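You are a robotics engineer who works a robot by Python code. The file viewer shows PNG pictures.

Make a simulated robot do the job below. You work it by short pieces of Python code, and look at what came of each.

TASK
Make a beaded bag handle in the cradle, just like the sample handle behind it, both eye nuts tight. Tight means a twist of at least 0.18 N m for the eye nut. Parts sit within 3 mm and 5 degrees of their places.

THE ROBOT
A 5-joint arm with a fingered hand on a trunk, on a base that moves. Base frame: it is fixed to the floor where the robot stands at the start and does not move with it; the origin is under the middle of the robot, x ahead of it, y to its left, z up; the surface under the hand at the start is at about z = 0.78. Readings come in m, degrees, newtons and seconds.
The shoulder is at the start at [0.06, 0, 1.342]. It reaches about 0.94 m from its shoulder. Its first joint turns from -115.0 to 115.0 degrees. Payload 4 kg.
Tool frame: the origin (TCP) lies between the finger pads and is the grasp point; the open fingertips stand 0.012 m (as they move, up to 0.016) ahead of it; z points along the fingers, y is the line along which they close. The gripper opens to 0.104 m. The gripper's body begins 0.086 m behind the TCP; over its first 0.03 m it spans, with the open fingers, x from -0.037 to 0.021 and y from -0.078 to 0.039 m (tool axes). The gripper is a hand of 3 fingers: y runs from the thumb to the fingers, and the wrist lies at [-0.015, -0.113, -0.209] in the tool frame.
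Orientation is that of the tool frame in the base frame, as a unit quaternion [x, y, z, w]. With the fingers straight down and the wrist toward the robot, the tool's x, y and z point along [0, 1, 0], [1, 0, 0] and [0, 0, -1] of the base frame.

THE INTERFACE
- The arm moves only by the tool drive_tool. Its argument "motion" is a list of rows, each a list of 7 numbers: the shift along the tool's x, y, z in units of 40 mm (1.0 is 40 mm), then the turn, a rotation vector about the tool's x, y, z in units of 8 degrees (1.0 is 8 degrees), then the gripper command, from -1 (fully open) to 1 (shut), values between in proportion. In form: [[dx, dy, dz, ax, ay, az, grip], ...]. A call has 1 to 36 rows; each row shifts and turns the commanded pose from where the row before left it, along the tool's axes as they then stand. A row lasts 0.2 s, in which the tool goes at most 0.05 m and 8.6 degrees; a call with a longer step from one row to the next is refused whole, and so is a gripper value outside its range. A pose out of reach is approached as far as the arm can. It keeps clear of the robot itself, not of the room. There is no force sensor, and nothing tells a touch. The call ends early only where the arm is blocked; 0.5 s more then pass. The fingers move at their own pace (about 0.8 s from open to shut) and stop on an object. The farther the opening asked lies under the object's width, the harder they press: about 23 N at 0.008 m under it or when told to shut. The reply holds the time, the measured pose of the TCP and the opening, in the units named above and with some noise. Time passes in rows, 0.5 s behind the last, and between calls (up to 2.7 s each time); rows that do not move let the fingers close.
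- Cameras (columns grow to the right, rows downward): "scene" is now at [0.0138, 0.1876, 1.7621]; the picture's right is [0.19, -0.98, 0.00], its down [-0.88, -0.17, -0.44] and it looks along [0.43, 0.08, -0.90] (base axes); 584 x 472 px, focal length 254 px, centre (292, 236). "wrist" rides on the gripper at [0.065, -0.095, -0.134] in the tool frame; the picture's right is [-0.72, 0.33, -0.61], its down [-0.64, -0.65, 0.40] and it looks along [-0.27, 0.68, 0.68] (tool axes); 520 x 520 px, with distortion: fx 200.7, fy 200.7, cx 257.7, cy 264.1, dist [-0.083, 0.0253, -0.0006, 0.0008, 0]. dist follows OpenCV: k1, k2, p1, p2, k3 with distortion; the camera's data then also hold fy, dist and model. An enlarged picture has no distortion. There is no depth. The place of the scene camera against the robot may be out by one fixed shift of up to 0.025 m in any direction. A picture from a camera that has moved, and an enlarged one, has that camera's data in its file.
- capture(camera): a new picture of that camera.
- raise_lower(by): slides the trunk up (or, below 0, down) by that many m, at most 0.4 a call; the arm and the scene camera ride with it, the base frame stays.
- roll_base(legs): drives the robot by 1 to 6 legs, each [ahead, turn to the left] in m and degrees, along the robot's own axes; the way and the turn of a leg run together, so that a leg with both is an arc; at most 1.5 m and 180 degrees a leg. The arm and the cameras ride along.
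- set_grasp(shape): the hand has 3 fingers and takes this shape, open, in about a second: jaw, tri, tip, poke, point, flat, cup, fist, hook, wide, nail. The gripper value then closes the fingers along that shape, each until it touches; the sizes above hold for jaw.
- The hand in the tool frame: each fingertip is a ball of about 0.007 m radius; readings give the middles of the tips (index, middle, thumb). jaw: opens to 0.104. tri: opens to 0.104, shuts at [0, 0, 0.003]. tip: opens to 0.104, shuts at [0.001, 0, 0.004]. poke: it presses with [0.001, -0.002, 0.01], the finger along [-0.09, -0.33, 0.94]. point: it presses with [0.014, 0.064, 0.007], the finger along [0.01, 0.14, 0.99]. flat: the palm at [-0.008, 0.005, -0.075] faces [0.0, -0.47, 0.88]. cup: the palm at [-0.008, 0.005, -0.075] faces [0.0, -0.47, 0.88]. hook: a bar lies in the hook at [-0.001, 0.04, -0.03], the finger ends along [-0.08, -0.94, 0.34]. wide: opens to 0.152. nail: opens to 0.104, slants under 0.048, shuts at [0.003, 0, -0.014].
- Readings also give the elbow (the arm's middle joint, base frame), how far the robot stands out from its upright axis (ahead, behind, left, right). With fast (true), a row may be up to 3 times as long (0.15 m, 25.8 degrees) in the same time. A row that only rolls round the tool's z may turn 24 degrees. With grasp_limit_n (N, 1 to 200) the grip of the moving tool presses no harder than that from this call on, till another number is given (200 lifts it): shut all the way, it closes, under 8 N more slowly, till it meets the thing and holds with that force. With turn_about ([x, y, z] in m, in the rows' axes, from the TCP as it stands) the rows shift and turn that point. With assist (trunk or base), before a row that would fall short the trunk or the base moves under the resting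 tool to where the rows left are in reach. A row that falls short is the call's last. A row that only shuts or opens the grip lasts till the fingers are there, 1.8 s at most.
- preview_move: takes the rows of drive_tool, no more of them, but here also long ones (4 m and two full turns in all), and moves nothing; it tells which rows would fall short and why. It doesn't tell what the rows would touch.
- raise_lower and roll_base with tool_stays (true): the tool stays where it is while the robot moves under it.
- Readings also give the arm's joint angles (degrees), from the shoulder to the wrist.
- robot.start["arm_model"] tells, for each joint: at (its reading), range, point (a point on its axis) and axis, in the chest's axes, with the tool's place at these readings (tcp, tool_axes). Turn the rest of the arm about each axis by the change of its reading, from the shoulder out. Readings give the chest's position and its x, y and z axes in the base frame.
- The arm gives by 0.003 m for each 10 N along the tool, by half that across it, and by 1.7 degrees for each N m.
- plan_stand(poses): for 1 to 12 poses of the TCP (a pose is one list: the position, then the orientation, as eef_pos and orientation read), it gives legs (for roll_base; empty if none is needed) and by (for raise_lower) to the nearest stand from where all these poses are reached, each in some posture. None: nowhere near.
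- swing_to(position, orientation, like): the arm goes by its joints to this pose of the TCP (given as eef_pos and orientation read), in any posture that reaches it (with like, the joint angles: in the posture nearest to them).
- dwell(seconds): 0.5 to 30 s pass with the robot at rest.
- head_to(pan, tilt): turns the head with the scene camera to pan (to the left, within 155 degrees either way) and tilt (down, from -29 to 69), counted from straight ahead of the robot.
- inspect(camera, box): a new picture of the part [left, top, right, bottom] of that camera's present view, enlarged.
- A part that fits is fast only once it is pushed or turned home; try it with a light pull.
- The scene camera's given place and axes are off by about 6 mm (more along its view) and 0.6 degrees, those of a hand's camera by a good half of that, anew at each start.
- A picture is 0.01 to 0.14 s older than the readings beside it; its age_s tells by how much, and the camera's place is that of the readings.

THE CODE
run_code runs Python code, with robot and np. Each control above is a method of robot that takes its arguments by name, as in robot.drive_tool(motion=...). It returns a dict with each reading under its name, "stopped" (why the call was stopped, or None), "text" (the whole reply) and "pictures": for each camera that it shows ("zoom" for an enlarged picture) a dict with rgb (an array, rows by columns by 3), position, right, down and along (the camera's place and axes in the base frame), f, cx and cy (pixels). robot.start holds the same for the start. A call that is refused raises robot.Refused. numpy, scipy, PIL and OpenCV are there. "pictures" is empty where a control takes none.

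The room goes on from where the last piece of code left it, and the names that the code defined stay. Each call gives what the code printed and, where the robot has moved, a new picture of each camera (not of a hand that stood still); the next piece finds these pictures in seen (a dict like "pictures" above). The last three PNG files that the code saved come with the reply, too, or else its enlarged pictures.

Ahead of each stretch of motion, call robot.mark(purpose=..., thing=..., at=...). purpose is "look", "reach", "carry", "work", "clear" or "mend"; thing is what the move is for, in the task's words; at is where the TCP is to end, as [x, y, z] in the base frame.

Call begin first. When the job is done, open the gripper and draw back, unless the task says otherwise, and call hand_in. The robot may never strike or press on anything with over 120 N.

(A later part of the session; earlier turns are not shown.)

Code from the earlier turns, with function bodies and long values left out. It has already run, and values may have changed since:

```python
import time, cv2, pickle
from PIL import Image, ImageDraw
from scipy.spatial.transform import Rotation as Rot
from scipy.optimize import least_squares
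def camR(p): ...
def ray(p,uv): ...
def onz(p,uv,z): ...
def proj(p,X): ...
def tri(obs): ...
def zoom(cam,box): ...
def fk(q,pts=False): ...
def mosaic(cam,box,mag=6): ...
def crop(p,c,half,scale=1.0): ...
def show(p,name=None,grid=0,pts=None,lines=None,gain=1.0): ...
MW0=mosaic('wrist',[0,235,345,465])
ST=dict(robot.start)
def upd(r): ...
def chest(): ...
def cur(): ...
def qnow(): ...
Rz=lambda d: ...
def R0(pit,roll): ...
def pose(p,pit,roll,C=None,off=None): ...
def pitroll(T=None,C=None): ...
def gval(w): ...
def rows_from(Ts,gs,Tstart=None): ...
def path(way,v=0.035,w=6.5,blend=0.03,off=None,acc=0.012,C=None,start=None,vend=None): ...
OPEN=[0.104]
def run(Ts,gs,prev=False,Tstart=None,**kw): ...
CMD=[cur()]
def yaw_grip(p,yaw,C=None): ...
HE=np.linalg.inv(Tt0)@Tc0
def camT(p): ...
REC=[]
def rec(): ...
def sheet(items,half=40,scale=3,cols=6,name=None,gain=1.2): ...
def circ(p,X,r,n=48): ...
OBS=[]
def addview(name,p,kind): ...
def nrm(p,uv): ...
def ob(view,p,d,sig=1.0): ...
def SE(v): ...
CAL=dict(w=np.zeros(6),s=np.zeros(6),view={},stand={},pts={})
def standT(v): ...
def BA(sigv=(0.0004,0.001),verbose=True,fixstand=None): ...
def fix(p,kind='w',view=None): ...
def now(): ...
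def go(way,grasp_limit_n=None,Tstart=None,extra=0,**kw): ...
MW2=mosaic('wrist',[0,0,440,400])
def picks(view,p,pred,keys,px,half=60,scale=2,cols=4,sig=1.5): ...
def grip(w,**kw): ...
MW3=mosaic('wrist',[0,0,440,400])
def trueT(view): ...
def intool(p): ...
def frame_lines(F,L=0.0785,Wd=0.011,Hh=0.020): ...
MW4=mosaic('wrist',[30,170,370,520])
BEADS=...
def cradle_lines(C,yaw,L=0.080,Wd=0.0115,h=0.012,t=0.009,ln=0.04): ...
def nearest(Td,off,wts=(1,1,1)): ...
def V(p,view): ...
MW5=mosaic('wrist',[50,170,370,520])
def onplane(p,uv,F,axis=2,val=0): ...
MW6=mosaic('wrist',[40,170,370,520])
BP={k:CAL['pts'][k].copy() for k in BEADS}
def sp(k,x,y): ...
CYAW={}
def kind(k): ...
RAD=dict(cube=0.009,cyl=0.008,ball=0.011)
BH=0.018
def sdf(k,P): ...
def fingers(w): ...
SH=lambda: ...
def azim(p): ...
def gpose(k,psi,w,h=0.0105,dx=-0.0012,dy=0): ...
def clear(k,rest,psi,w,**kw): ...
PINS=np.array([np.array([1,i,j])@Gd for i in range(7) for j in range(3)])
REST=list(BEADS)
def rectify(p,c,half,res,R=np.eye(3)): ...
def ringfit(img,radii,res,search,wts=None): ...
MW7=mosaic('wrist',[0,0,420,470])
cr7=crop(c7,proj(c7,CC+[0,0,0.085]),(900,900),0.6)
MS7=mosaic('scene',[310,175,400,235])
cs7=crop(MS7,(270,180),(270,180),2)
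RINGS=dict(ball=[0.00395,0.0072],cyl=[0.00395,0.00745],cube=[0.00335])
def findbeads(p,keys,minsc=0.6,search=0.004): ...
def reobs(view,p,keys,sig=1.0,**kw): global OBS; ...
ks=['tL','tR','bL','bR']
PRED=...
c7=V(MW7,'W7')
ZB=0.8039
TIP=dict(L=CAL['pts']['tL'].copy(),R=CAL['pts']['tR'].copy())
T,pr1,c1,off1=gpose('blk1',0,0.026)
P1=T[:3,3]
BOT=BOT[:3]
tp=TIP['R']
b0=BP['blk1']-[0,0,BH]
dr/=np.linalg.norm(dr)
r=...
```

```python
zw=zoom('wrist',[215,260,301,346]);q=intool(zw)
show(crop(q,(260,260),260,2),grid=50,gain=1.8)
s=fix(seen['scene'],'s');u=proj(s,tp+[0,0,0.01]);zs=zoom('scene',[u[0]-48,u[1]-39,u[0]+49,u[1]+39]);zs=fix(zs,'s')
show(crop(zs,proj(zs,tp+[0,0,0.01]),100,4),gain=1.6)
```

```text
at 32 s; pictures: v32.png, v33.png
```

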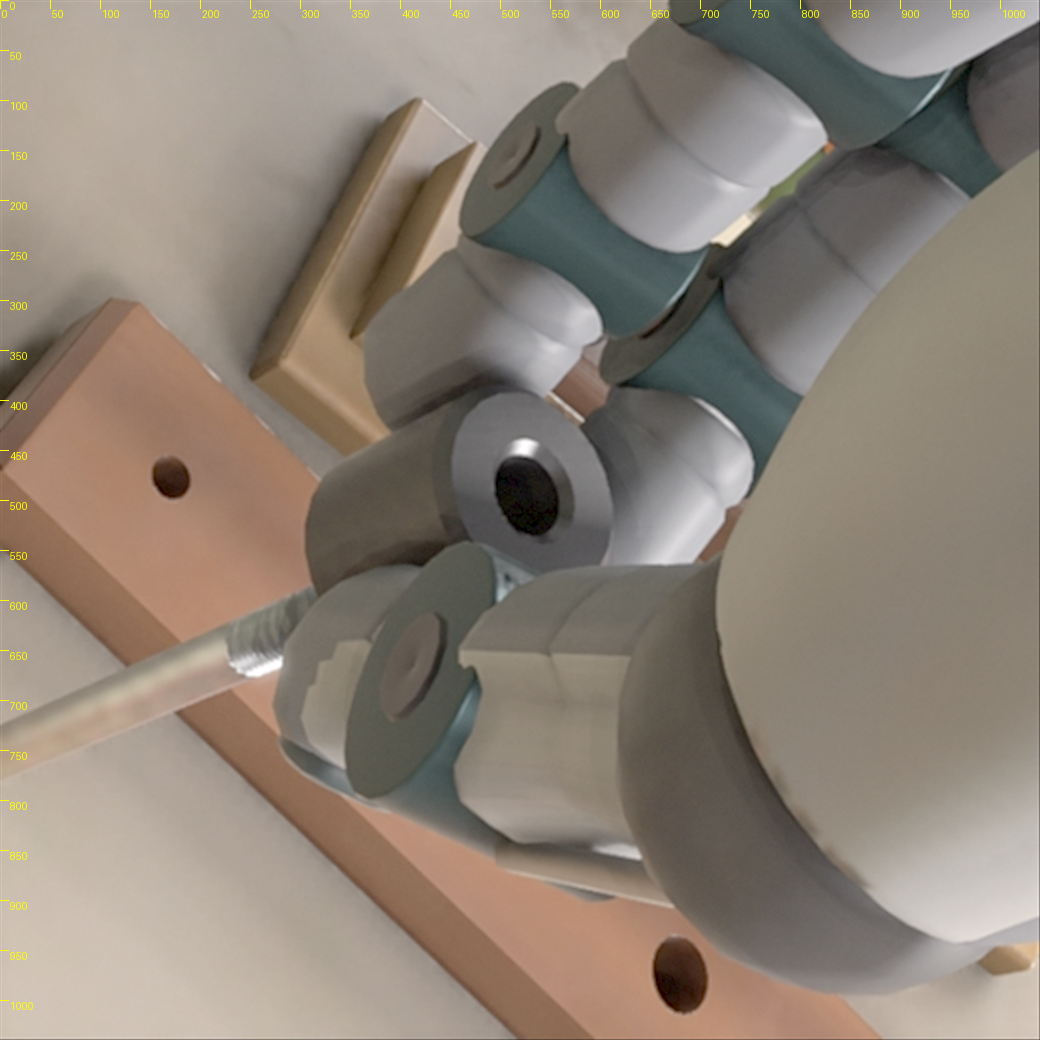

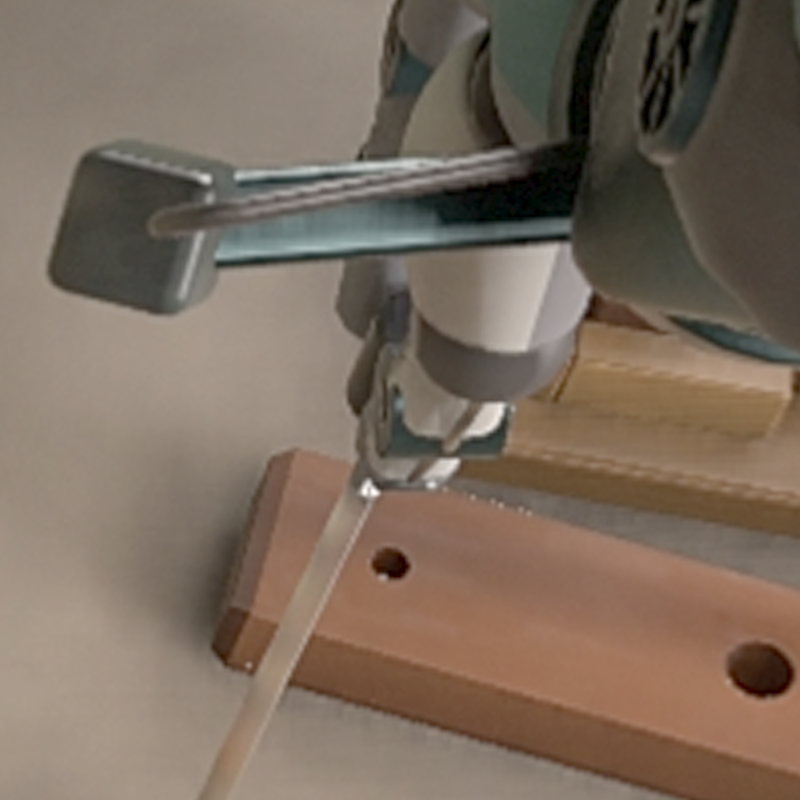

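```python
from scipy.ndimage import map_coordinates
GEO=dict(cyl=dict(rh=0.00395,rt=0.00745,R=0.0084,c=0.0009,H=0.018),ball=dict(rh=0.00395,rt=0.0072,R=0.0115,H=0.018),cube=dict(rh=0.00335,a=0.0087,H=0.0174))
def beadT(v):
    T=np.eye(4);T[:3,:3]=Rot.from_rotvec([v[3],v[4],0]).as_matrix()@Rz(np.degrees(v[5]));T[:3,3]=v[:3];return T
def curves(t,T,cam,g):
    """model edges; bead frame: origin in the middle of the top face, z up"""
    o=(np.linalg.inv(T)@np.r_[cam,1])[:3];az=np.arctan2(o[1],o[0]);C=[]
    def cir(r,z,a0=0,a1=2*np.pi,n=40): a=az+np.linspace(a0,a1,n);return np.c_[r*np.cos(a),r*np.sin(a),np.full(n,z)]
    def seg(a,b,n=14): return np.array(a)+np.linspace(0.06,0.94,n)[:,None]*(np.array(b)-np.array(a))
    if t=='cube':
        a=g['a'];H=g['H'];C.append(cir(g['rh'],0));K=[np.array(k)*a for k in[(1,1,0),(-1,1,0),(-1,-1,0),(1,-1,0)]];dn=np.array([0,0,-H])
        vis=[((K[i]+K[(i+1)%4])/2/a)@(o-(K[i]+K[(i+1)%4])/2)>0 for i in range(4)]
        for i in range(4):
            C.append(seg(K[i],K[(i+1)%4]))
            if vis[i]: C.append(seg(K[i]+dn,K[(i+1)%4]+dn))
            if vis[i] or vis[i-1]: C.append(seg(K[i]*0.99,K[i]*0.99+dn))
    else:
        C+=[cir(g['rh'],0,0.9,2*np.pi-0.9,30),cir(g['rt'],0,n=60)]
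        if t=='cyl':
            b=np.arccos(g['R']/np.hypot(o[0],o[1]))
            C+=[cir(g['R'],-g['c'],-b,b,24),cir(g['R'],-g['H']+g['c'],-b,b,24)]
            for s in(1,-1):
                p=np.array([g['R']*np.cos(az+s*b),g['R']*np.sin(az+s*b),0]);C.append(seg(p-[0,0,g['c']],p-[0,0,g['H']-g['c']],20))
        else:
            c=np.array([0,0,-g['H']/2]);d=o-c;D=np.linalg.norm(d);d/=D;e1=np.cross(d,[0,0,1.]);e1/=np.linalg.norm(e1);e2=np.cross(d,e1)
            a=np.linspace(-np.pi/2,1.5*np.pi,70);R=g['R'];C.append(c+d*R*R/D+R*np.sqrt(1-(R/D)**2)*(np.outer(np.cos(a),e1)+np.outer(np.sin(a),e2)))
    return [c@T[:3,:3].T+T[:3,3] for c in C]
def edgefit(p,model,x0,prior,searches=(8,5,3,2,2),mask=None,sigpx=0.7):
    a=cv2.GaussianBlur(np.log(p['rgb'].astype(np.float32)+20),(0,0),0.9);x=np.array(x0,float)
    for S in searches:
        cs=[proj(p,c) for c in model(x)];P=np.vstack(cs);Tn=np.vstack([np.gradient(c,axis=0) for c in cs]);Tn/=np.linalg.norm(Tn,axis=1)[:,None]+1e-9;N=np.c_[-Tn[:,1],Tn[:,0]]
        ts=np.arange(-S-1,S+1.01,0.25);prof=0
        for sh in(-1.5,0,1.5):
            Q=P[:,None]+ts[None,:,None]*N[:,None]+sh*Tn[:,None]-0.5
            prof=prof+np.stack([map_coordinates(a[...,c],[Q[...,1],Q[...,0]],order=1,mode='nearest') for c in range(3)],-1)/3
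        gr=np.linalg.norm(prof[:,8:]-prof[:,:-8],axis=2)/2;tt=ts[4:-4]
        pk=(gr>=np.roll(gr,1,1))&(gr>=np.roll(gr,-1,1));pk[:,0]=pk[:,-1]=False
        sc=np.where(pk,np.tanh(gr/0.05)*np.exp(-tt**2/(2*(S*0.8)**2)),0);i=sc.argmax(1);ar=np.arange(len(P));w=np.tanh(gr[ar,i]/0.04)*(sc[ar,i]>0)*(gr[ar,i]>0.008)
        if mask is not None: w=w*mask(P)
        tgt=P+tt[i][:,None]*N;n0=len(P)
        def res(x):
            Q=np.vstack([proj(p,c) for c in model(x)])
            if len(Q)!=n0: return np.r_[np.full(n0,3.),prior(x)]
            e=((Q-tgt)*N).sum(1)/max(sigpx,S/4);return np.r_[w*np.sign(e)*np.sqrt(np.log1p(e*e))*0.6,prior(x)]
        s=least_squares(res,x,x_scale=np.where(np.arange(len(x))<3,0.001,0.01),diff_step=None,max_nfev=25);x=s.x
    Q=np.vstack([proj(p,c) for c in model(x)]);e=((Q-tgt)*N).sum(1) if len(Q)==n0 else np.full(n0,9.)
    return x,float(((np.abs(e)<1.0)&(w>0.15)).mean())
c7=V(MW7,'W7');ims=[]
for k in ['or2','bcyl','ccylL','grL','pinkM','pinkF','bcubeF','bcubeN']:
    t=kind(k);c=crop(c7,proj(c7,BP[k]-[0,0,0.008]),130);names=list(GEO[t]);g0=np.array([GEO[t][n] for n in names])
    def model(x): return curves(t,beadT(np.r_[x[:2],BP[k][2],0,0,x[2]]),c['position'],dict(zip(names,x[3:])))
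    x0=np.r_[BP[k][:2],np.radians(CYAW.get(k,0)),g0]
    x,q_=edgefit(c,model,x0,lambda x:np.r_[(x[2]-x0[2])/0.05,(x[3:]-g0)/0.0006],searches=(5,3,2,2))
    print(k,round(q_,2),((x[:2]-BP[k][:2])*1e3).round(2),np.degrees(x[2]).round(1),dict(zip(names,(x[3:]*1e3).round(2).tolist())))
    im=Image.fromarray(c['rgb']);d=ImageDraw.Draw(im)
    for L in model(x):
        for u_ in proj(c,L): d.point(tuple(u_-0.5),fill=(0,255,255))
    ims.append(np.array(im))
show(np.vstack([np.hstack(ims[:4]),np.hstack(ims[4:])]),gain=1.2)
```

```text
or2 0.88 [-0.03 -0.1 ] 0.0 {'rh': 3.87, 'rt': 7.44, 'R': 8.42, 'c': 1.07, 'H': 17.98}
bcyl 0.94 [-0.   -0.02] -0.0 {'rh': 3.87, 'rt': 7.46, 'R': 8.49, 'c': 0.94, 'H': 17.83}
ccylL 0.97 [ 0.01 -0.01] 0.0 {'rh': 3.87, 'rt': 7.47, 'R': 8.47, 'c': 1.06, 'H': 18.02}
grL 0.93 [ 0.02 -0.03] 0.0 {'rh': 3.87, 'rt': 7.13, 'R': 11.46, 'H': 17.7}
pinkM 0.96 [-0.02  0.04] 0.0 {'rh': 3.86, 'rt': 7.13, 'R': 11.47, 'H': 17.95}
pinkF 0.98 [-0.02 -0.01] 0.0 {'rh': 3.87, 'rt': 7.12, 'R': 11.46, 'H': 17.94}
bcubeF 0.96 [0.04 0.11] 19.8 {'rh': 3.36, 'a': 8.88, 'H': 17.71}
bcubeN 0.68 [0.01 0.02] 17.5 {'rh': 3.37, 'a': 8.75, 'H': 17.39}
at 32 s; pictures: v34.png
```

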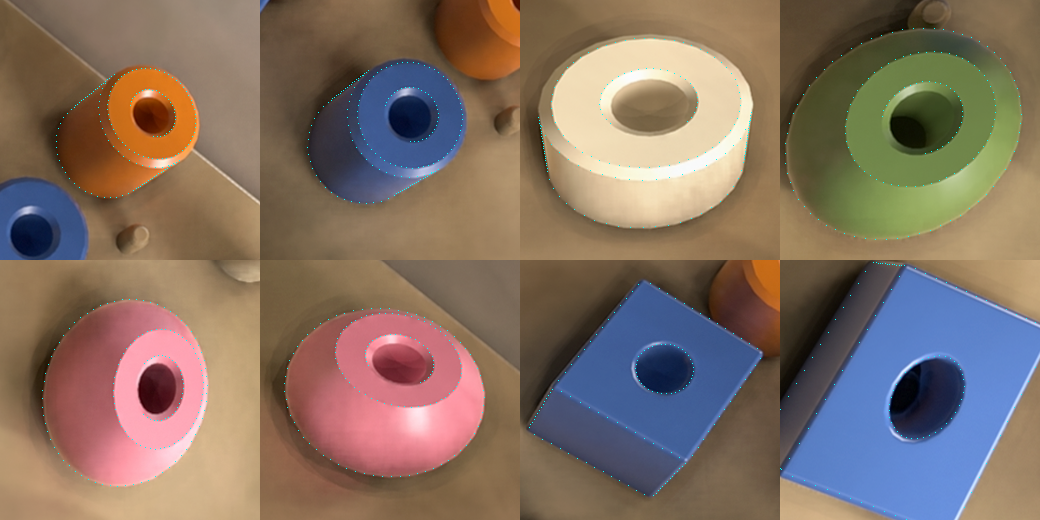

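```python
GEO=dict(cyl=dict(rh=0.00387,rt=0.00746,R=0.00847,c=0.001,H=0.018),ball=dict(rh=0.00387,rt=0.00713,R=0.01147,H=0.018),cube=dict(rh=0.00336,a=0.00888,H=0.0178))
RAD['cyl']=0.0085;RINGS=dict(ball=[0.00387,0.00713],cyl=[0.00387,0.00746],cube=[0.00336])
def attool(p,Tt):
    H=Tt@HE@SE(CAL['w']);q=dict(p);q.update(position=H[:3,3],right=H[:3,0],down=H[:3,1],along=H[:3,2]);return q
def draw(p,Ls,col=(0,255,255),gain=1.5,scale=2,extra=None):
    a=np.clip(255*(p['rgb']/255.)**(1/gain),0,255).astype(np.uint8);im=Image.fromarray(a).resize((int(a.shape[1]*scale),int(a.shape[0]*scale)),Image.BICUBIC);d=ImageDraw.Draw(im)
    for LL,c in((Ls,col),(extra or [],(255,255,0))):
        for L in LL:
            for u_ in np.atleast_2d(proj(p,L))*scale: d.ellipse([u_[0]-1.2,u_[1]-1.2,u_[0]+0.3,u_[1]+0.3],fill=c)
    return np.array(im)
def rodcurves(tip,cam,z0=-0.016,z1=-0.06,r=0.0024):
    d=(tip-cam)*[1,1,0];d/=np.linalg.norm(d);e=np.array([-d[1],d[0],0]);zz=np.linspace(z0,z1,30)[:,None]*[0,0,1]
    return [tip+e*r+zz,tip-e*r+zz]
def tipcurves(tip):
    a=np.linspace(0,2*np.pi,24);return [tip+np.c_[r*np.cos(a),r*np.sin(a),np.full(24,z)] for r,z in((0.0015,0),(0.0025,-0.0012),(0.0025,-0.013))]
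def fitbead(p,t,top,yaw=0.,sz=0.0007):
    im,n=rectify(p,top,0.018,0.0001);d,sc=ringfit(im,RINGS[t],0.0001,0.008);x0=np.r_[top+[d[0],d[1],0],0,0,np.radians(yaw)];best=None
    model=lambda x:curves(t,beadT(x),p['position'],GEO[t])
    for rv in[(0,0),(.12,0),(-.12,0),(0,.12),(0,-.12)]:
        xi=x0.copy();xi[3:5]=rv
        x,q_=edgefit(p,model,xi,lambda x:np.r_[(x[2]-top[2])/sz,x[3:5]/0.3,(x[5]-x0[5])/0.2])
        if best is None or q_>best[1]: best=(x,q_)
    return best[0],best[1],model(best[0])
Tt=now();p=attool(zw,Tt);top=(Tt@np.r_[BOT-[0,0,BH+0.0009],1])[:3]
x,q_,Ls=fitbead(p,'cyl',top);B=beadT(x);bot=(B@[0,0,-BH,1])[:3]
print(q_,'top-pred',((x[:3]-top)*1e3).round(1),'tilt',np.degrees(x[3:5]).round(1),'bottom-tip',((bot-tp)*1e3).round(1),'in tool',(np.linalg.inv(Tt)@np.r_[bot,1])[:3])
show(draw(p,Ls,extra=rodcurves(tp,p['position'])+tipcurves(tp),gain=1.8))
```

```text
0.6797752808988764 top-pred [ 3.6  0.8 -0.6] tilt [-0.1  1.5] bottom-tip [3.6 0.6 4.3] in tool [-0.0013  0.0033  0.0138]
at 32 s; pictures: v35.png
```

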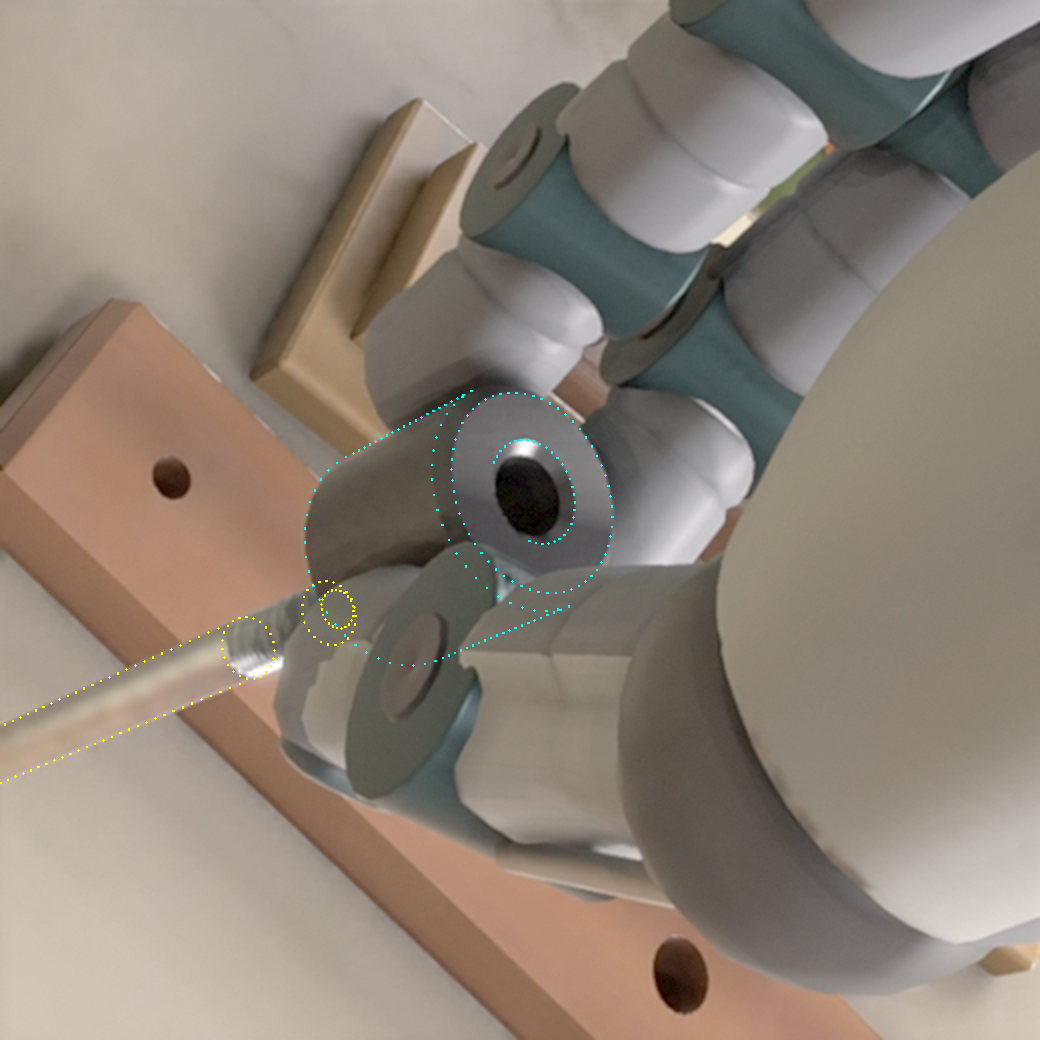

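```python
def thread(Tt,B,tip,depth=0.021,level=1.5):
    Bt=np.linalg.inv(Tt)@B;off=(Bt@[0,0,-BH,1])[:3];ax=Bt[:3,2];pr=pitroll(Tt)
    tilt=np.degrees(np.arccos(B[2,2]))
    if tilt>level: pr=least_squares(lambda v:(pose(tip,v[0],v[1],off=off)[0][:3,:3]@ax)[:2],pr).x
    print('tilt',tilt.round(1),'pr',pitroll(Tt).round(1),'->',pr.round(1))
    return go([(*(tip+[0,0,0.003]),*pr,0),(*(tip-[0,0,depth]),*pr,0)],off=off,v=0.005,w=1.5,acc=0.003,blend=0.002,Tstart=Tt)
r=thread(Tt,B,tp,level=2)
zw2=zoom('wrist',[215,260,301,346]);Tt2=now();p2=attool(zw2,Tt2);B2=Tt2@np.linalg.inv(Tt)@B
show(draw(p2,curves('cyl',B2,p2['position'],GEO['cyl']),extra=rodcurves(tp,p2['position'],-0.035,-0.07)+tipcurves(tp)[:1],gain=1.8))
```

```text
tilt 1.5 pr [143.2   0.3] -> [143.2   0.3]
t 33.7 pos [0.5417 0.3894 0.961 ] err mm [-1.7 -0.6 -0.9] deg [-0.01  0.09 -0.04] open 0.0079
   cam-cmd mm [ 0.5  0.6 -0.2] deg [ 0.19  0.01 -0.01] 8 rows
at 34 s; pictures: scene, wrist, v36.png
```

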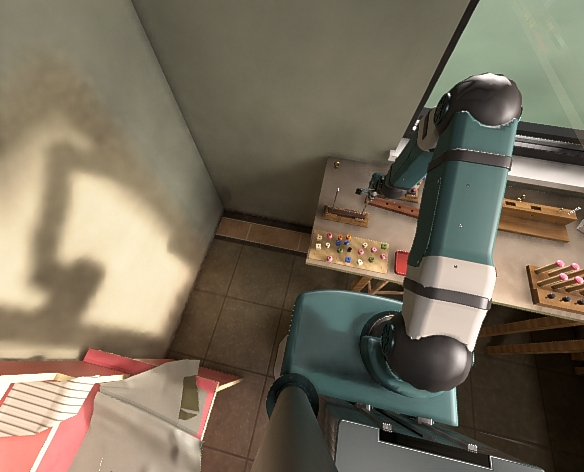

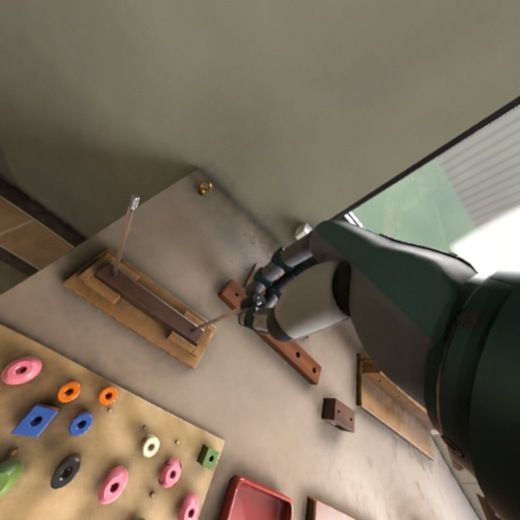

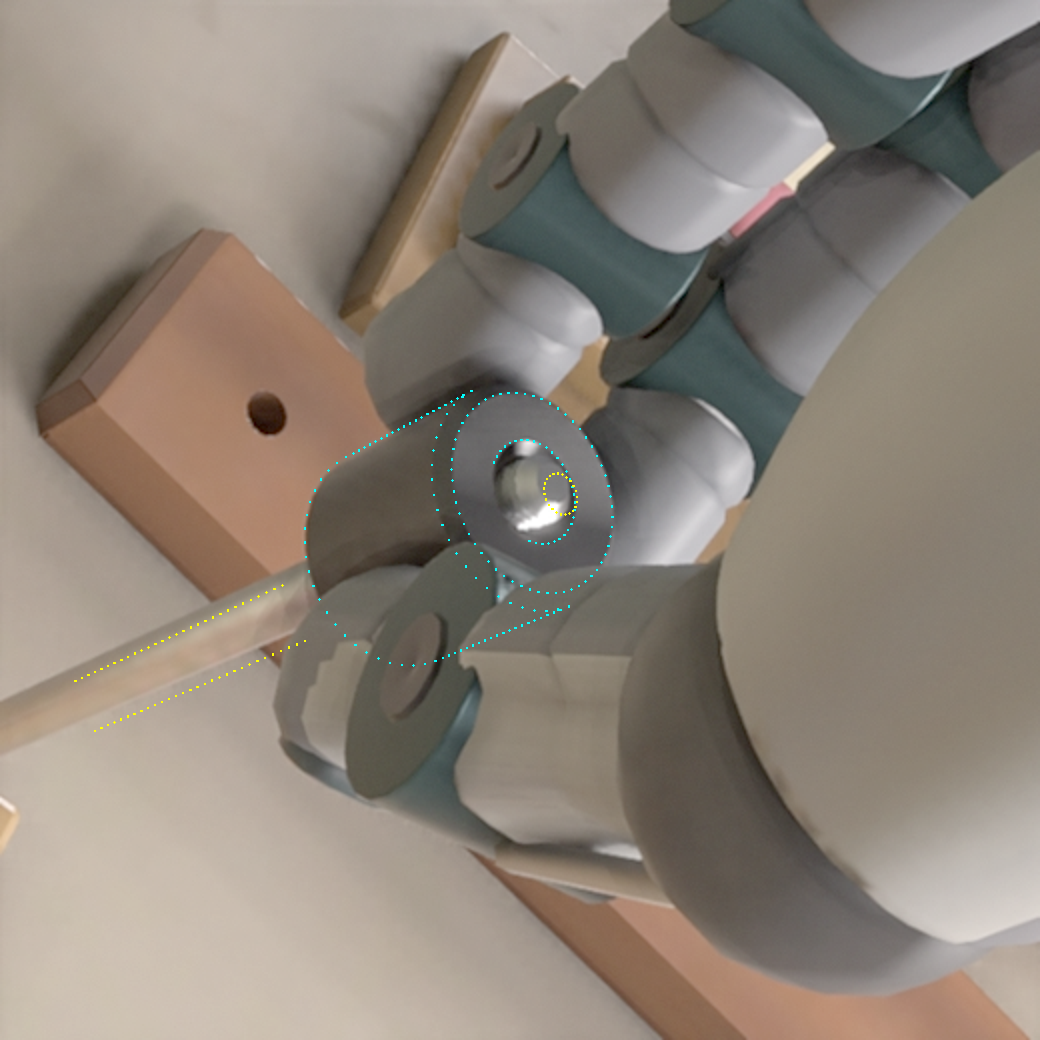

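```python
DY=dict(cyl=0.0025,ball=0.002,cube=-0.0005);WO=dict(cyl=0.024,ball=0.030,cube=0.026);HG=dict(cyl=0.011,ball=0.010,cube=0.011)
NAME=lambda k:{'blk':'black tube','pin':'pink ball','ccu':'cream cube','grR':'green ball','grL':'green ball','or1':'orange tube','or2':'orange tube','bcu':'blue cube','ccy':'cream tube'}[k[:3]]+' bead'
def blendT(*Ts):
    T=np.eye(4);T[:3,3]=np.mean([t[:3,3] for t in Ts],0);T[:3,:3]=Rot.from_matrix([t[:3,:3] for t in Ts]).mean().as_matrix();return T
def est():
    R_=REC[-1];f=R_['fk'].copy();f[:3,3]+=[0.0013,0.0006,0.0012];return blendT(R_['cam'],R_['cmd'],R_['cmd'],f)
HELD={}
def plan(k,psi=0,w=None,h=None,dx=-0.0012,dy=None,pr=None):
    t=kind(k);w=w or WO[t];h=h or HG[t];dy=DY[t] if dy is None else dy
    c=BP[k].copy();c[2]=ZB-BH+h;pr=yaw_grip(c,azim(c)+psi) if pr is None else np.array(pr,float);off=np.array([dx,dy,0.0037]);T=pose(c,*pr,off=off)[0]
    P=fingers(w)@T[:3,:3].T+T[:3,3];cl={o:sdf(o,P).min()-0.007 for o in REST if o!=k};o=min(cl,key=cl.get)
    pn=min(np.linalg.norm(P-np.r_[p,ZB-BH+0.003],axis=1).min() for p in PINS)-0.0085
    return dict(k=k,t=t,T=T,pr=pr,w=w,info=f'{k} pr {pr.round(1)} clear {cl[o]*1e3:.1f} ({o}) own {(sdf(k,P).min()-0.007)*1e3:.1f} pin {pn*1e3:.1f} board {(P[:,2].min()-0.007-ZB+BH)*1e3:.1f}')
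def leave_and_reach(G,stop_above=0,release=True):
    Ts=est();P=G['T'][:3,3];pr=G['pr'];p0=Ts[:3,3];pr0=pitroll(Ts);print(G['info'])
    if release:
        robot.mark(purpose='clear',thing=NAME(HELD['k']),at=(p0+[0,0,0.03]).round(4).tolist());grip(WO[HELD['t']]+0.002)
    robot.mark(purpose='reach',thing=NAME(G['k']),at=P.round(4).tolist())
    d=(P-p0)*[1,1,0];d/=np.linalg.norm(d);w0=OPEN[0]
    way=[(p0[0],p0[1],0.992,*pr0,w0),(*(p0+d*0.045)[:2],0.992,*(0.8*pr0+0.2*pr),w0),(*(P+[0,0,0.06]),*pr,G['w']),(*(P+[0,0,stop_above]),*pr,G['w'])]
    return go(way,v=0.038,acc=0.013,vend=0.005,blend=0.016,Tstart=Ts)
def fitrod(p,tip,sz=0.0004):
    def model(x):
        t=tip+x[:3];d=(t-p['position'])*[1,1,0];d/=np.linalg.norm(d);e=np.array([-d[1],d[0],0]);a=np.linspace(-1.2,1.2,12);b=np.linspace(0,2*np.pi,20)
        C=rodcurves(t,p['position'],-0.015,-0.05)+[t+0.0015*(np.outer(np.cos(b),d)+np.outer(np.sin(b),e))]
        return C
    x,q_=edgefit(p,model,np.zeros(3),lambda x:np.r_[x[:2]/0.002,x[2]/sz],searches=(9,5,3,2));return tip+x,q_,model(x)
def take_and_carry(G,side,hover=0.016):
    k=G['k'];pr=G['pr'];r=grip(0.0,grasp_limit_n=8);Ts=CMD[0].copy()
    b0=BP[k].copy();b0[2]=ZB-BH;BOT=(np.linalg.inv(Ts)@np.r_[b0,1])[:3];tp=TIP[side]
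    HELD.clear();HELD.update(k=k,t=G['t'],BOT=BOT,side=side,R=Ts[:3,:3].T.copy());REST.remove(k)
    robot.mark(purpose='carry',thing=NAME(k)+' onto the '+dict(L='left',R='right')[side]+' rod',at=(tp+[0,0,-0.007]).round(4).tolist())
    dr=(tp-b0)*[1,1,0];dr/=np.linalg.norm(dr)
    r=go([(*(b0+[0,0,0.04]),*pr,0),(*(tp-dr*0.05+[0,0,hover+0.004]),*pr,0),(*(tp+[0,0,hover]),*pr,0)],off=BOT,v=0.038,acc=0.012,vend=0.007,blend=0.02,Tstart=Ts)
    print(r['fingertips']);look()
def look():
    zw=zoom('wrist',[205,262,291,348]);Tt=est();p=attool(zw,Tt);t=HELD['t'];tp=TIP[HELD['side']]
    Rb=Tt[:3,:3]@HELD['R'];top=(Tt@np.r_[HELD['BOT'],1])[:3]+Rb@[0,0,BH]
    yaw=np.degrees(np.arctan2(Tt[1,1],Tt[0,1])) if t=='cube' else 0
    x,q_,Ls=fitbead(p,t,top,yaw);B=beadT(x);bot=(B@[0,0,-BH,1])[:3];tp2,q2,Lr=fitrod(p,tp)
    print('fit',round(q_,2),'top-pred',((x[:3]-top)*1e3).round(1),'tilt,yaw',np.degrees(x[3:]).round(1),'bottom in tool',((np.linalg.inv(Tt)@np.r_[bot,1])[:3]*1e3).round(1),'| rod',round(q2,2),((tp2-tp)*1e3).round(1))
    HELD.update(Tt=Tt,B=B,tip=tp2,pic=zw);show(draw(p,Ls,extra=Lr,gain=1.5,scale=1.6))
HELD.update(k='blk1',t='cyl')
G=plan('pinkR');leave_and_reach(G);take_and_carry(G,'R')
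```

```text
pinkR pr [143.   0.] clear 4.6 (gcube) own 3.3 pin 13.2 board 3.0
t 34.9 open 0.0233 [[0.0064, 0.0204, 0.0043], [-0.0111, 0.0209, 0.0043], [0.0007, -0.0213, 0.003]] [0.5417, 0.3894, 0.9613]
t 38.1 pos [0.4139 0.2458 0.799 ] err mm [-1.  -1.8 -0.6] deg [-0.25 -0.07  0.34] open 0.0271
   cam-cmd mm [ 0.8 -1.6  0.5] deg [-0.29 -0.14  0.31] 14 rows
t 39.0 open 0.013 [[0.0062, 0.0166, 0.0051], [-0.0121, 0.01, 0.0057], [0.0002, -0.0171, 0.0033]] [0.414, 0.2457, 0.7992]
t 42.1 pos [0.5433 0.388  0.9986] err mm [-1.3 -2.3 -0.2] deg [ 0.23 -0.06  0.04] open 0.0107
   cam-cmd mm [ 0.8 -0.   1.2] deg [ 0.15 -0.28  0.09] 13 rows
[[0.0065, 0.0163, 0.0048], [-0.0103, 0.009, 0.0041], [0.0001, -0.0164, 0.0029]]
fit 0.86 top-pred [-0.8  2.  -1.5] tilt,yaw [-2.   2.3  0. ] bottom in tool [ 0.5  0.8 15.2] | rod 0.54 [ 0.2 -0.  -0. ]
at 42 s; pictures: scene, wrist, v37.png
```

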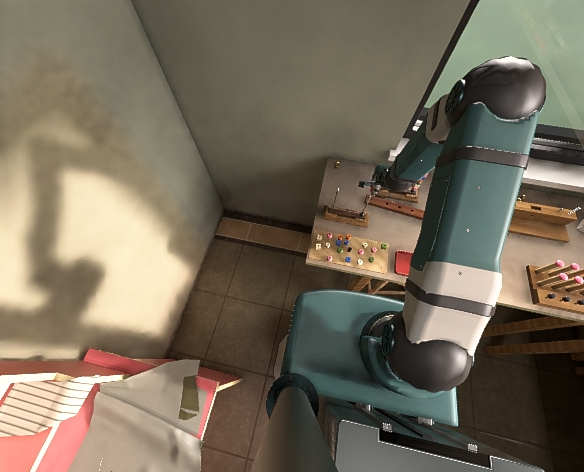

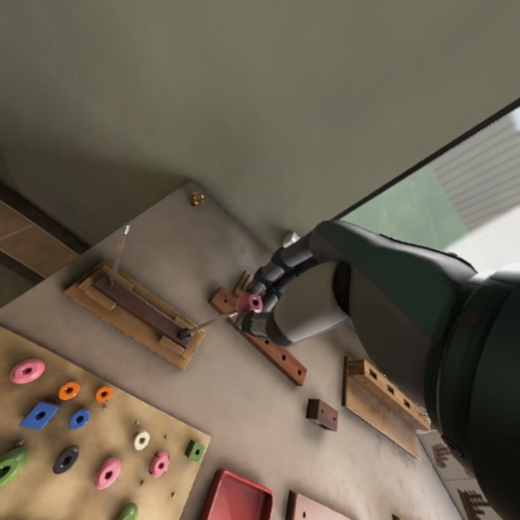

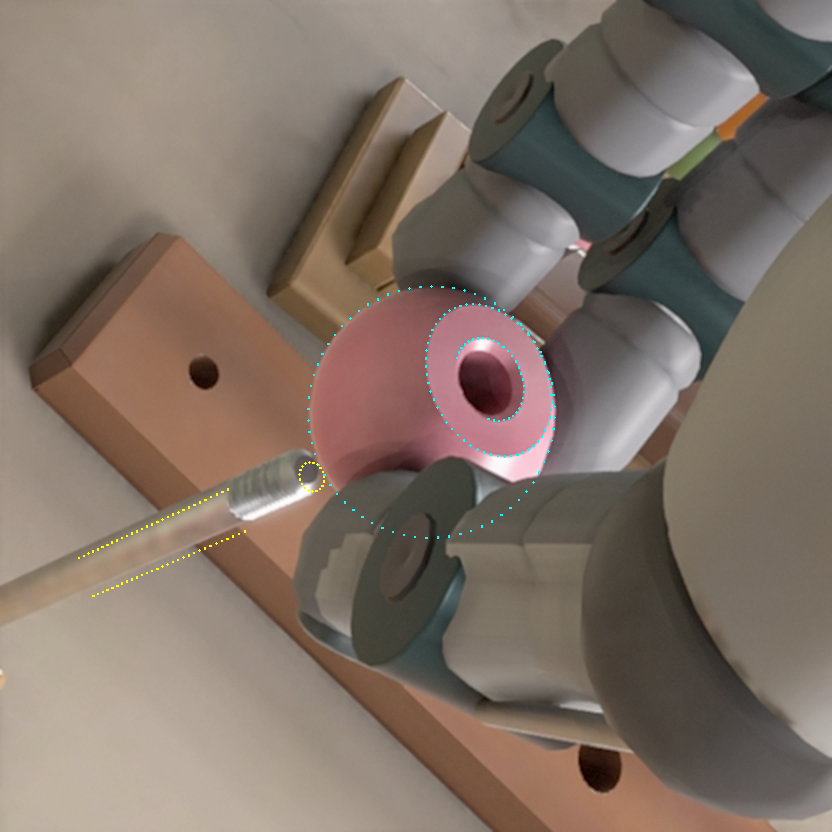

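```python
def rodmodel(p,t):
    d=(t-p['position'])*[1,1,0];d/=np.linalg.norm(d);e=np.array([-d[1],d[0],0]);b=np.linspace(0,2*np.pi,24);a=np.linspace(0.5,1.6,6)
    cir=lambda r,z,a:t+[0,0,z]+r*(np.outer(np.cos(a),d)+np.outer(np.sin(a),e))
    return rodcurves(t,p['position'],-0.015,-0.05,0.0024)+[cir(0.00145,0,b)]+rodcurves(t,p['position'],-0.0015,-0.012,0.00245)
def fitrod(p,tip):
    a=cv2.GaussianBlur(np.log(p['rgb'].astype(np.float32)+20),(0,0),0.8);gx=cv2.Sobel(a,cv2.CV_32F,1,0)/8;gy=cv2.Sobel(a,cv2.CV_32F,0,1)/8
    cs=[proj(p,c) for c in rodmodel(p,tip)];W=np.concatenate([np.full(len(c),w) for c,w in zip(cs,(1,1,3,0.7,0.7))]);Tn=np.vstack([np.gradient(c,axis=0) for c in cs]);Tn/=np.linalg.norm(Tn,axis=1)[:,None];N=np.c_[-Tn[:,1],Tn[:,0]]
    M=np.vstack(rodmodel(p,tip));g=np.arange(-0.0025,0.00251,0.0001);D=np.array([(x,y,0) for x in g for y in g])
    P=proj(p,(M[None]+D[:,None]).reshape(-1,3))-0.5;NN=np.tile(N,(len(D),1));v=0
    for c in range(3):
        v=v+(map_coordinates(gx[...,c],P.T[::-1],order=1)*NN[:,0]+map_coordinates(gy[...,c],P.T[::-1],order=1)*NN[:,1])**2
    s=(np.tanh(np.sqrt(v)/0.035).reshape(len(D),-1)*W).sum(1)/W.sum()-0.004*(np.linalg.norm(D,axis=1)/0.001)**2
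    i=s.argmax();return tip+D[i],s[i],rodmodel(p,tip+D[i])
p=attool(HELD['pic'],HELD['Tt']);tp2,q2,Lr=fitrod(p,TIP['R']);print(q2,(tp2-TIP['R'])*1e3,(onz(p,(193.1,295.6),TIP['R'][2])-TIP['R'])*1e3)
c=crop(p,proj(p,tp2-[0,0,0.012]),(90,60));show(draw(c,[],extra=Lr,scale=5,gain=1.2))
```

```text
0.9694418894028404 [0.3 1.1 0. ] [0.1884 0.5541 0.    ]
at 42 s; pictures: v38.png
```

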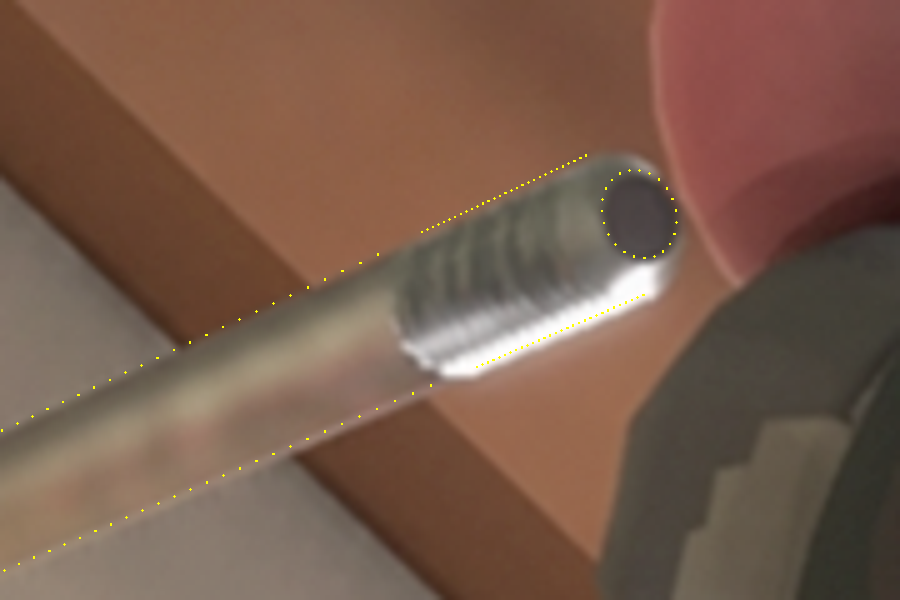

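```python
HELD['tip']=tp2
def thread(depth=0.021,level=1.5,yaw=None):
    Tt,B,tip=HELD['Tt'],HELD['B'],HELD['tip']
    Bt=np.linalg.inv(Tt)@B;off=(Bt@[0,0,-BH,1])[:3];ax=Bt[:3,2];pr=pitroll(Tt)
    tilt=np.degrees(np.arccos(B[2,2]))
    if tilt>level: pr=least_squares(lambda v:(pose(tip,v[0],v[1],off=off)[0][:3,:3]@ax)[:2],pr).x
    print('tilt',tilt.round(1),'pr',pitroll(Tt).round(1),'->',pr.round(1))
    r=go([(*(tip+[0,0,0.006]),*pr,0),(*(tip-[0,0,depth]),*pr,0)],off=off,v=0.0065,w=2.5,acc=0.004,blend=0.003,Tstart=Tt)
    zw=zoom('wrist',[205,262,291,348]);T2=est();p=attool(zw,T2);B2=T2@Bt;t=HELD['t']
    x0=np.r_[B2[:3,3],np.arctan2(-B2[1,2],B2[2,2]),np.arctan2(B2[0,2],B2[2,2]),np.arctan2(B2[1,0],B2[0,0])]
    model=lambda x:curves(t,beadT(x),p['position'],GEO[t]);x,q_=edgefit(p,model,x0,lambda x:np.r_[(x[:3]-x0[:3])/0.002,(x[3:]-x0[3:])/0.2],searches=(5,3,2))
    mv=np.linalg.norm(x[:3]-x0[:3]);print('after: fit',round(q_,2),'moved mm',((x[:3]-x0[:3])*1e3).round(1),'deg',np.degrees(x[3:]-x0[3:]).round(1),'yaw',np.degrees(x[5]).round(1))
    c=crop(p,proj(p,B2[:3,3]-[0,0,0.014]),(150,110));show(draw(c,model(x0),gain=1.5,scale=2))
    return q_>0.45 and mv<0.0016
print(thread())
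for k in('ccubeN','ccubeF'):
    for psi in(0,-5):
        for w_,h_,dy_,dx_ in((0.026,0.012,0,-0.002),(0.025,0.013,0.001 if k=='ccubeN' else -0.001,-0.002),(0.025,0.013,0,0.001),(0.025,0.013,0,-0.004)): print(psi,w_,h_,dy_,dx_,plan(k,psi,w_,h_,dx_,dy_)['info'])
```

```text
tilt 3.0 pr [142.9   0. ] -> [140.2   2.2]
t 44.0 pos [0.5426 0.3881 0.9607] err mm [-3.2 -1.4 -2.5] deg [-0.1   0.18  0.21] open 0.0141
   cam-cmd mm [-1.4  0.4 -0.8] deg [-0.07  0.08  0.16] 8 rows
after: fit 0.83 moved mm [-0.1 -0.6  0.2] deg [-0.5 -0.2 -0. ] yaw -1.9
True
0 0.026 0.012 0 -0.002 ccubeN pr [143.   0.] clear -2.0 (ccubeF) own 2.6 pin 2.8 board 5.0
0 0.025 0.013 0.001 -0.002 ccubeN pr [143.   0.] clear -0.3 (ccubeF) own 1.1 pin 3.3 board 6.0
0 0.025 0.013 0 0.001 ccubeN pr [143.   0.] clear -2.0 (ccubeF) own 2.4 pin 2.3 board 6.0
0 0.025 0.013 0 -0.004 ccubeN pr [143.   0.] clear -0.5 (ccubeF) own 2.4 pin 4.6 board 6.0
-5 0.026 0.012 0 -0.002 ccubeN pr [142.9   5.7] clear -2.2 (ccubeF) own 3.3 pin 2.6 board 4.5
-5 0.025 0.013 0.001 -0.002 ccubeN pr [142.9   5.7] clear -0.5 (ccubeF) own 1.8 pin 3.1 board 5.5
-5 0.025 0.013 0 0.001 ccubeN pr [142.9   5.7] clear -2.1 (ccubeF) own 3.0 pin 2.3 board 5.3
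-5 0.025 0.013 0 -0.004 ccubeN pr [142.9   5.7] clear -0.9 (ccubeF) own 2.9 pin 4.3 board 5.6
0 0.026 0.012 0 -0.002 ccubeF pr [143.   0.] clear -0.9 (ccubeN) own 1.9 pin 3.4 board 5.0
0 0.025 0.013 -0.001 -0.002 ccubeF pr [143.   0.] clear 0.9 (ccubeN) own 2.2 pin 4.1 board 6.0
0 0.025 0.013 0 0.001 ccubeF pr [143.   0.] clear 0.5 (ccubeN) own 1.2 pin 3.7 board 6.0
0 0.025 0.013 0 -0.004 ccubeF pr [143.   0.] clear -0.3 (ccubeN) own 2.2 pin 3.2 board 6.0
-5 0.026 0.012 0 -0.002 ccubeF pr [142.9   5.7] clear -0.9 (ccubeN) own 2.2 pin 3.9 board 4.5
-5 0.025 0.013 -0.001 -0.002 ccubeF pr [142.9   5.7] clear 0.9 (ccubeN) own 2.4 pin 4.6 board 5.5
-5 0.025 0.013 0 0.001 ccubeF pr [142.9   5.7] clear 0.1 (ccubeN) own 1.8 pin 3.1 board 5.3
-5 0.025 0.013 0 -0.004 ccubeF pr [142.9   5.7] clear -0.0 (ccubeN) own 2.2 pin 3.8 board 5.6
at 44 s; pictures: scene, wrist, v39.png
```

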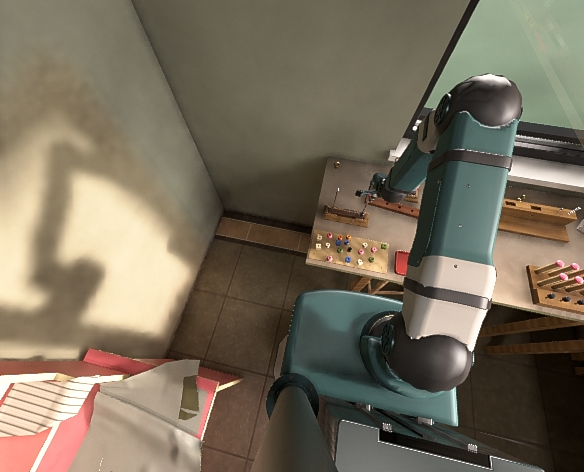

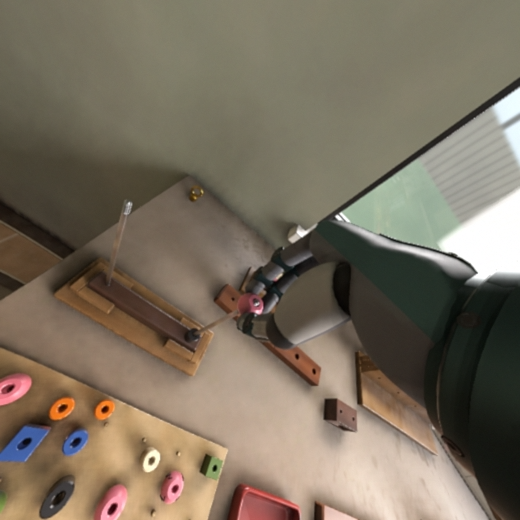

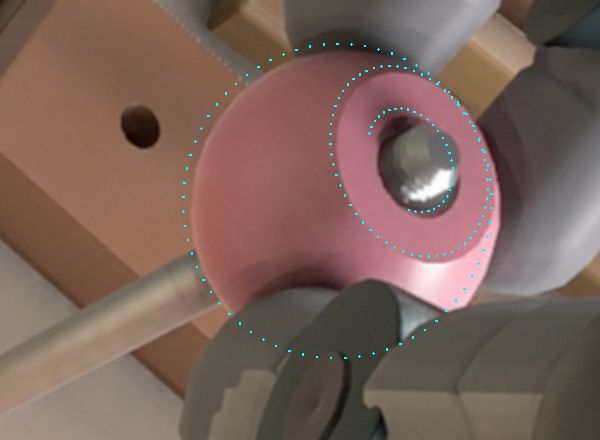

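```python
for psi in(0,-10,-15,-20):
    for dx_,dy_,w_ in((-0.0012,0.0025,0.024),(-0.0005,0.003,0.023)): print(psi,plan('blk2',psi,w_,0.012,dx_,dy_)['info'])
for psi in(0,15,25,30,35):
    for dx_,dy_,w_ in((-0.0012,0.0025,0.024),(0,0.0,0.023)): print(psi,plan('or2',psi,w_,0.012,dx_,dy_)['info'])
for k in('pinkN','grR','pinkF','ccylR','bcubeN'):
    for psi in(0,10,-10): print(psi,plan(k,psi)['info'])
```

```text
0 blk2 pr [143.   0.] clear -2.4 (bcyl) own 3.0 pin 11.2 board 5.0
0 blk2 pr [143.   0.] clear -1.2 (bcyl) own 1.8 pin 10.2 board 5.0
-10 blk2 pr [142.5  11.3] clear 0.0 (bcyl) own 3.0 pin 11.6 board 3.8
-10 blk2 pr [142.5  11.3] clear 1.2 (bcyl) own 1.8 pin 10.5 board 3.7
-15 blk2 pr [141.7  17.1] clear 1.4 (bcyl) own 3.0 pin 11.5 board 3.2
-15 blk2 pr [141.7  17.1] clear 2.4 (bcyl) own 1.8 pin 10.7 board 3.1
-20 blk2 pr [140.7  23. ] clear 2.5 (bcyl) own 2.9 pin 11.2 board 2.6
-20 blk2 pr [140.7  23. ] clear 3.5 (bcyl) own 1.7 pin 10.7 board 2.4
0 or2 pr [143.   0.] clear -8.4 (bcyl) own 3.0 pin 10.0 board 5.0
0 or2 pr [143.   0.] clear -5.6 (bcyl) own 3.5 pin 7.6 board 5.0
15 or2 pr [141.8 -17.1] clear -3.8 (bcyl) own 3.0 pin 6.4 board 3.7
15 or2 pr [141.8 -17.1] clear -2.5 (bcyl) own 3.5 pin 4.4 board 3.9
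25 or2 pr [139.3 -28.7] clear -0.9 (bcyl) own 2.9 pin 4.2 board 2.7
25 or2 pr [139.3 -28.7] clear -0.0 (bcyl) own 3.5 pin 2.6 board 3.1
30 or2 pr [137.5 -34.7] clear 0.7 (bcyl) own 2.8 pin 3.3 board 2.2
30 or2 pr [137.5 -34.7] clear 1.2 (bcyl) own 3.5 pin 1.9 board 2.7
35 or2 pr [135.1 -40.9] clear 2.1 (bcyl) own 2.7 pin 2.5 board 1.7
35 or2 pr [135.1 -40.9] clear 2.2 (bcyl) own 3.5 pin 1.4 board 2.2
0 pinkN pr [143.   0.] clear 20.1 (ccylL) own 3.3 pin 0.9 board 3.0
10 pinkN pr [142.5 -11.1] clear 18.3 (ccylL) own 3.2 pin -1.7 board 2.2
-10 pinkN pr [142.5  11.2] clear 17.0 (grL) own 3.3 pin 4.0 board 1.8
0 grR pr [143.   0.] clear 6.8 (crack) own 3.3 pin 0.5 board 3.0
10 grR pr [142.5 -11.1] clear 6.4 (crack) own 3.2 pin -0.3 board 2.2
-10 grR pr [142.5  11.3] clear 5.7 (crack) own 3.3 pin 0.3 board 1.8
0 pinkF pr [143.   0.] clear 4.1 (ccylL) own 3.3 pin 13.9 board 3.0
10 pinkF pr [142.5 -11.4] clear 6.2 (ccylL) own 3.2 pin 13.6 board 2.1
-10 pinkF pr [142.4  11.5] clear 2.9 (ccylL) own 3.3 pin 13.3 board 1.8
0 ccylR pr [143.   0.] clear -1.9 (pinkM) own 3.0 pin 3.4 board 4.0
10 ccylR pr [142.5 -11.3] clear 0.5 (pinkM) own 3.0 pin 0.6 board 3.1
-10 ccylR pr [142.4  11.4] clear -3.3 (pinkM) own 3.0 pin 6.3 board 2.8
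0 bcubeN pr [143.   0.] clear 6.2 (blk2) own 3.5 pin 12.9 board 4.0
10 bcubeN pr [142.5 -11.1] clear 4.9 (blk2) own 3.0 pin 12.7 board 3.2
-10 bcubeN pr [142.5  11.2] clear 6.0 (blk2) own 3.0 pin 13.0 board 2.8
at 44 s; pictures: none, as the robot has not moved
```

```python
def locate(boxes=((120,250,320,450),),keys=None,pic=False):
    T0_=est();obs=[]
    for b in boxes:
        z=zoom('wrist',b);p=attool(z,T0_);f=findbeads(p,keys or REST,minsc=0.55,search=0.003)
        obs+=[(z,k,v[0]) for k,v in f.items()]
    def mk(x):
        T=T0_.copy();T[:3,3]+=x[:3];T[:3,:3]=Rot.from_rotvec(x[3:]).as_matrix()@T[:3,:3];return T
    def res(x):
        T=mk(x);e=[]
        for z,k,uv in obs:
            p=attool(z,T);o,d=ray(p,uv);e+=list(np.cross(BP[k]-o,d)/0.00015)
        return np.r_[e,x[:3]/0.0012,x[3:]/0.003]
    s=least_squares(res,np.zeros(6),loss='soft_l1',x_scale=0.001);T=mk(s.x)
    print('located from',[o[1] for o in obs],'corr mm',(s.x[:3]*1e3).round(1),'deg',np.degrees(s.x[3:]).round(2),'worst',np.abs(s.fun[:-6]).max().round(1) if obs else None)
    return T
def descend(G,Ts):
    P=G['T'][:3,3];return go([(*(P+[0,0,0.016]),*G['pr'],G['w']),(*P,*G['pr'],G['w'])],v=0.009,acc=0.005,vend=0.004,blend=0.004,Tstart=Ts)
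G=plan('blk2',-15,0.024,0.012,-0.001,0.0028);leave_and_reach(G,stop_above=0.026)
Tl=locate();print(ST['fingertips'])
def showhand(Tl,box=(190,250,320,380),scale=1.6):
    z=attool(zoom('wrist',box),Tl);show(draw(z,[circ3(z,(Tl@np.r_[f,1])[:3],0.007) for f in ST['fingertips']],extra=[BP[k]+0.00387*np.c_[np.cos(np.arange(0,6.28,.3)),np.sin(np.arange(0,6.28,.3)),np.zeros(21)] for k in REST],scale=scale))
def circ3(p,X,r,n=40):
    d=X-p['position'];d/=np.linalg.norm(d);a=np.cross(d,[0,0,1.]);a/=np.linalg.norm(a);b=np.cross(d,a);t=np.linspace(0,2*np.pi,n);return X+r*(np.outer(np.cos(t),a)+np.outer(np.sin(t),b))
showhand(Tl)
```

```text
blk2 pr [141.7  17.1] clear 1.7 (bcyl) own 2.6 pin 11.3 board 3.2
t 45.3 open 0.0325 [[0.0058, 0.024, 0.0039], [-0.0107, 0.0219, 0.0039], [-0.0003, -0.0235, 0.0036]] [0.5426, 0.3881, 0.9609]
t 48.1 pos [0.3808 0.3776 0.8263] err mm [-0.9 -0.3 -1.4] deg [-0.03  0.11  0.29] open 0.0256
   cam-cmd mm [ 0.1  0.2 -1. ] deg [-0.02 -0.07  0.1 ] 13 rows
located from ['ccylL', 'pinkN', 'grL', 'bcubeF', 'bcubeN', 'or1', 'or2', 'bcyl', 'blk2', 'cball', 'grR'] corr mm [ 0.3 -1.2  0.3] deg [-0.04 -0.02  0.12] worst 2.6
[[0.0062, 0.0184, 0.0042], [-0.011, 0.0203, 0.0037], [0.0002, -0.0199, 0.0026]]
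at 48 s; pictures: scene, wrist, v40.png
```

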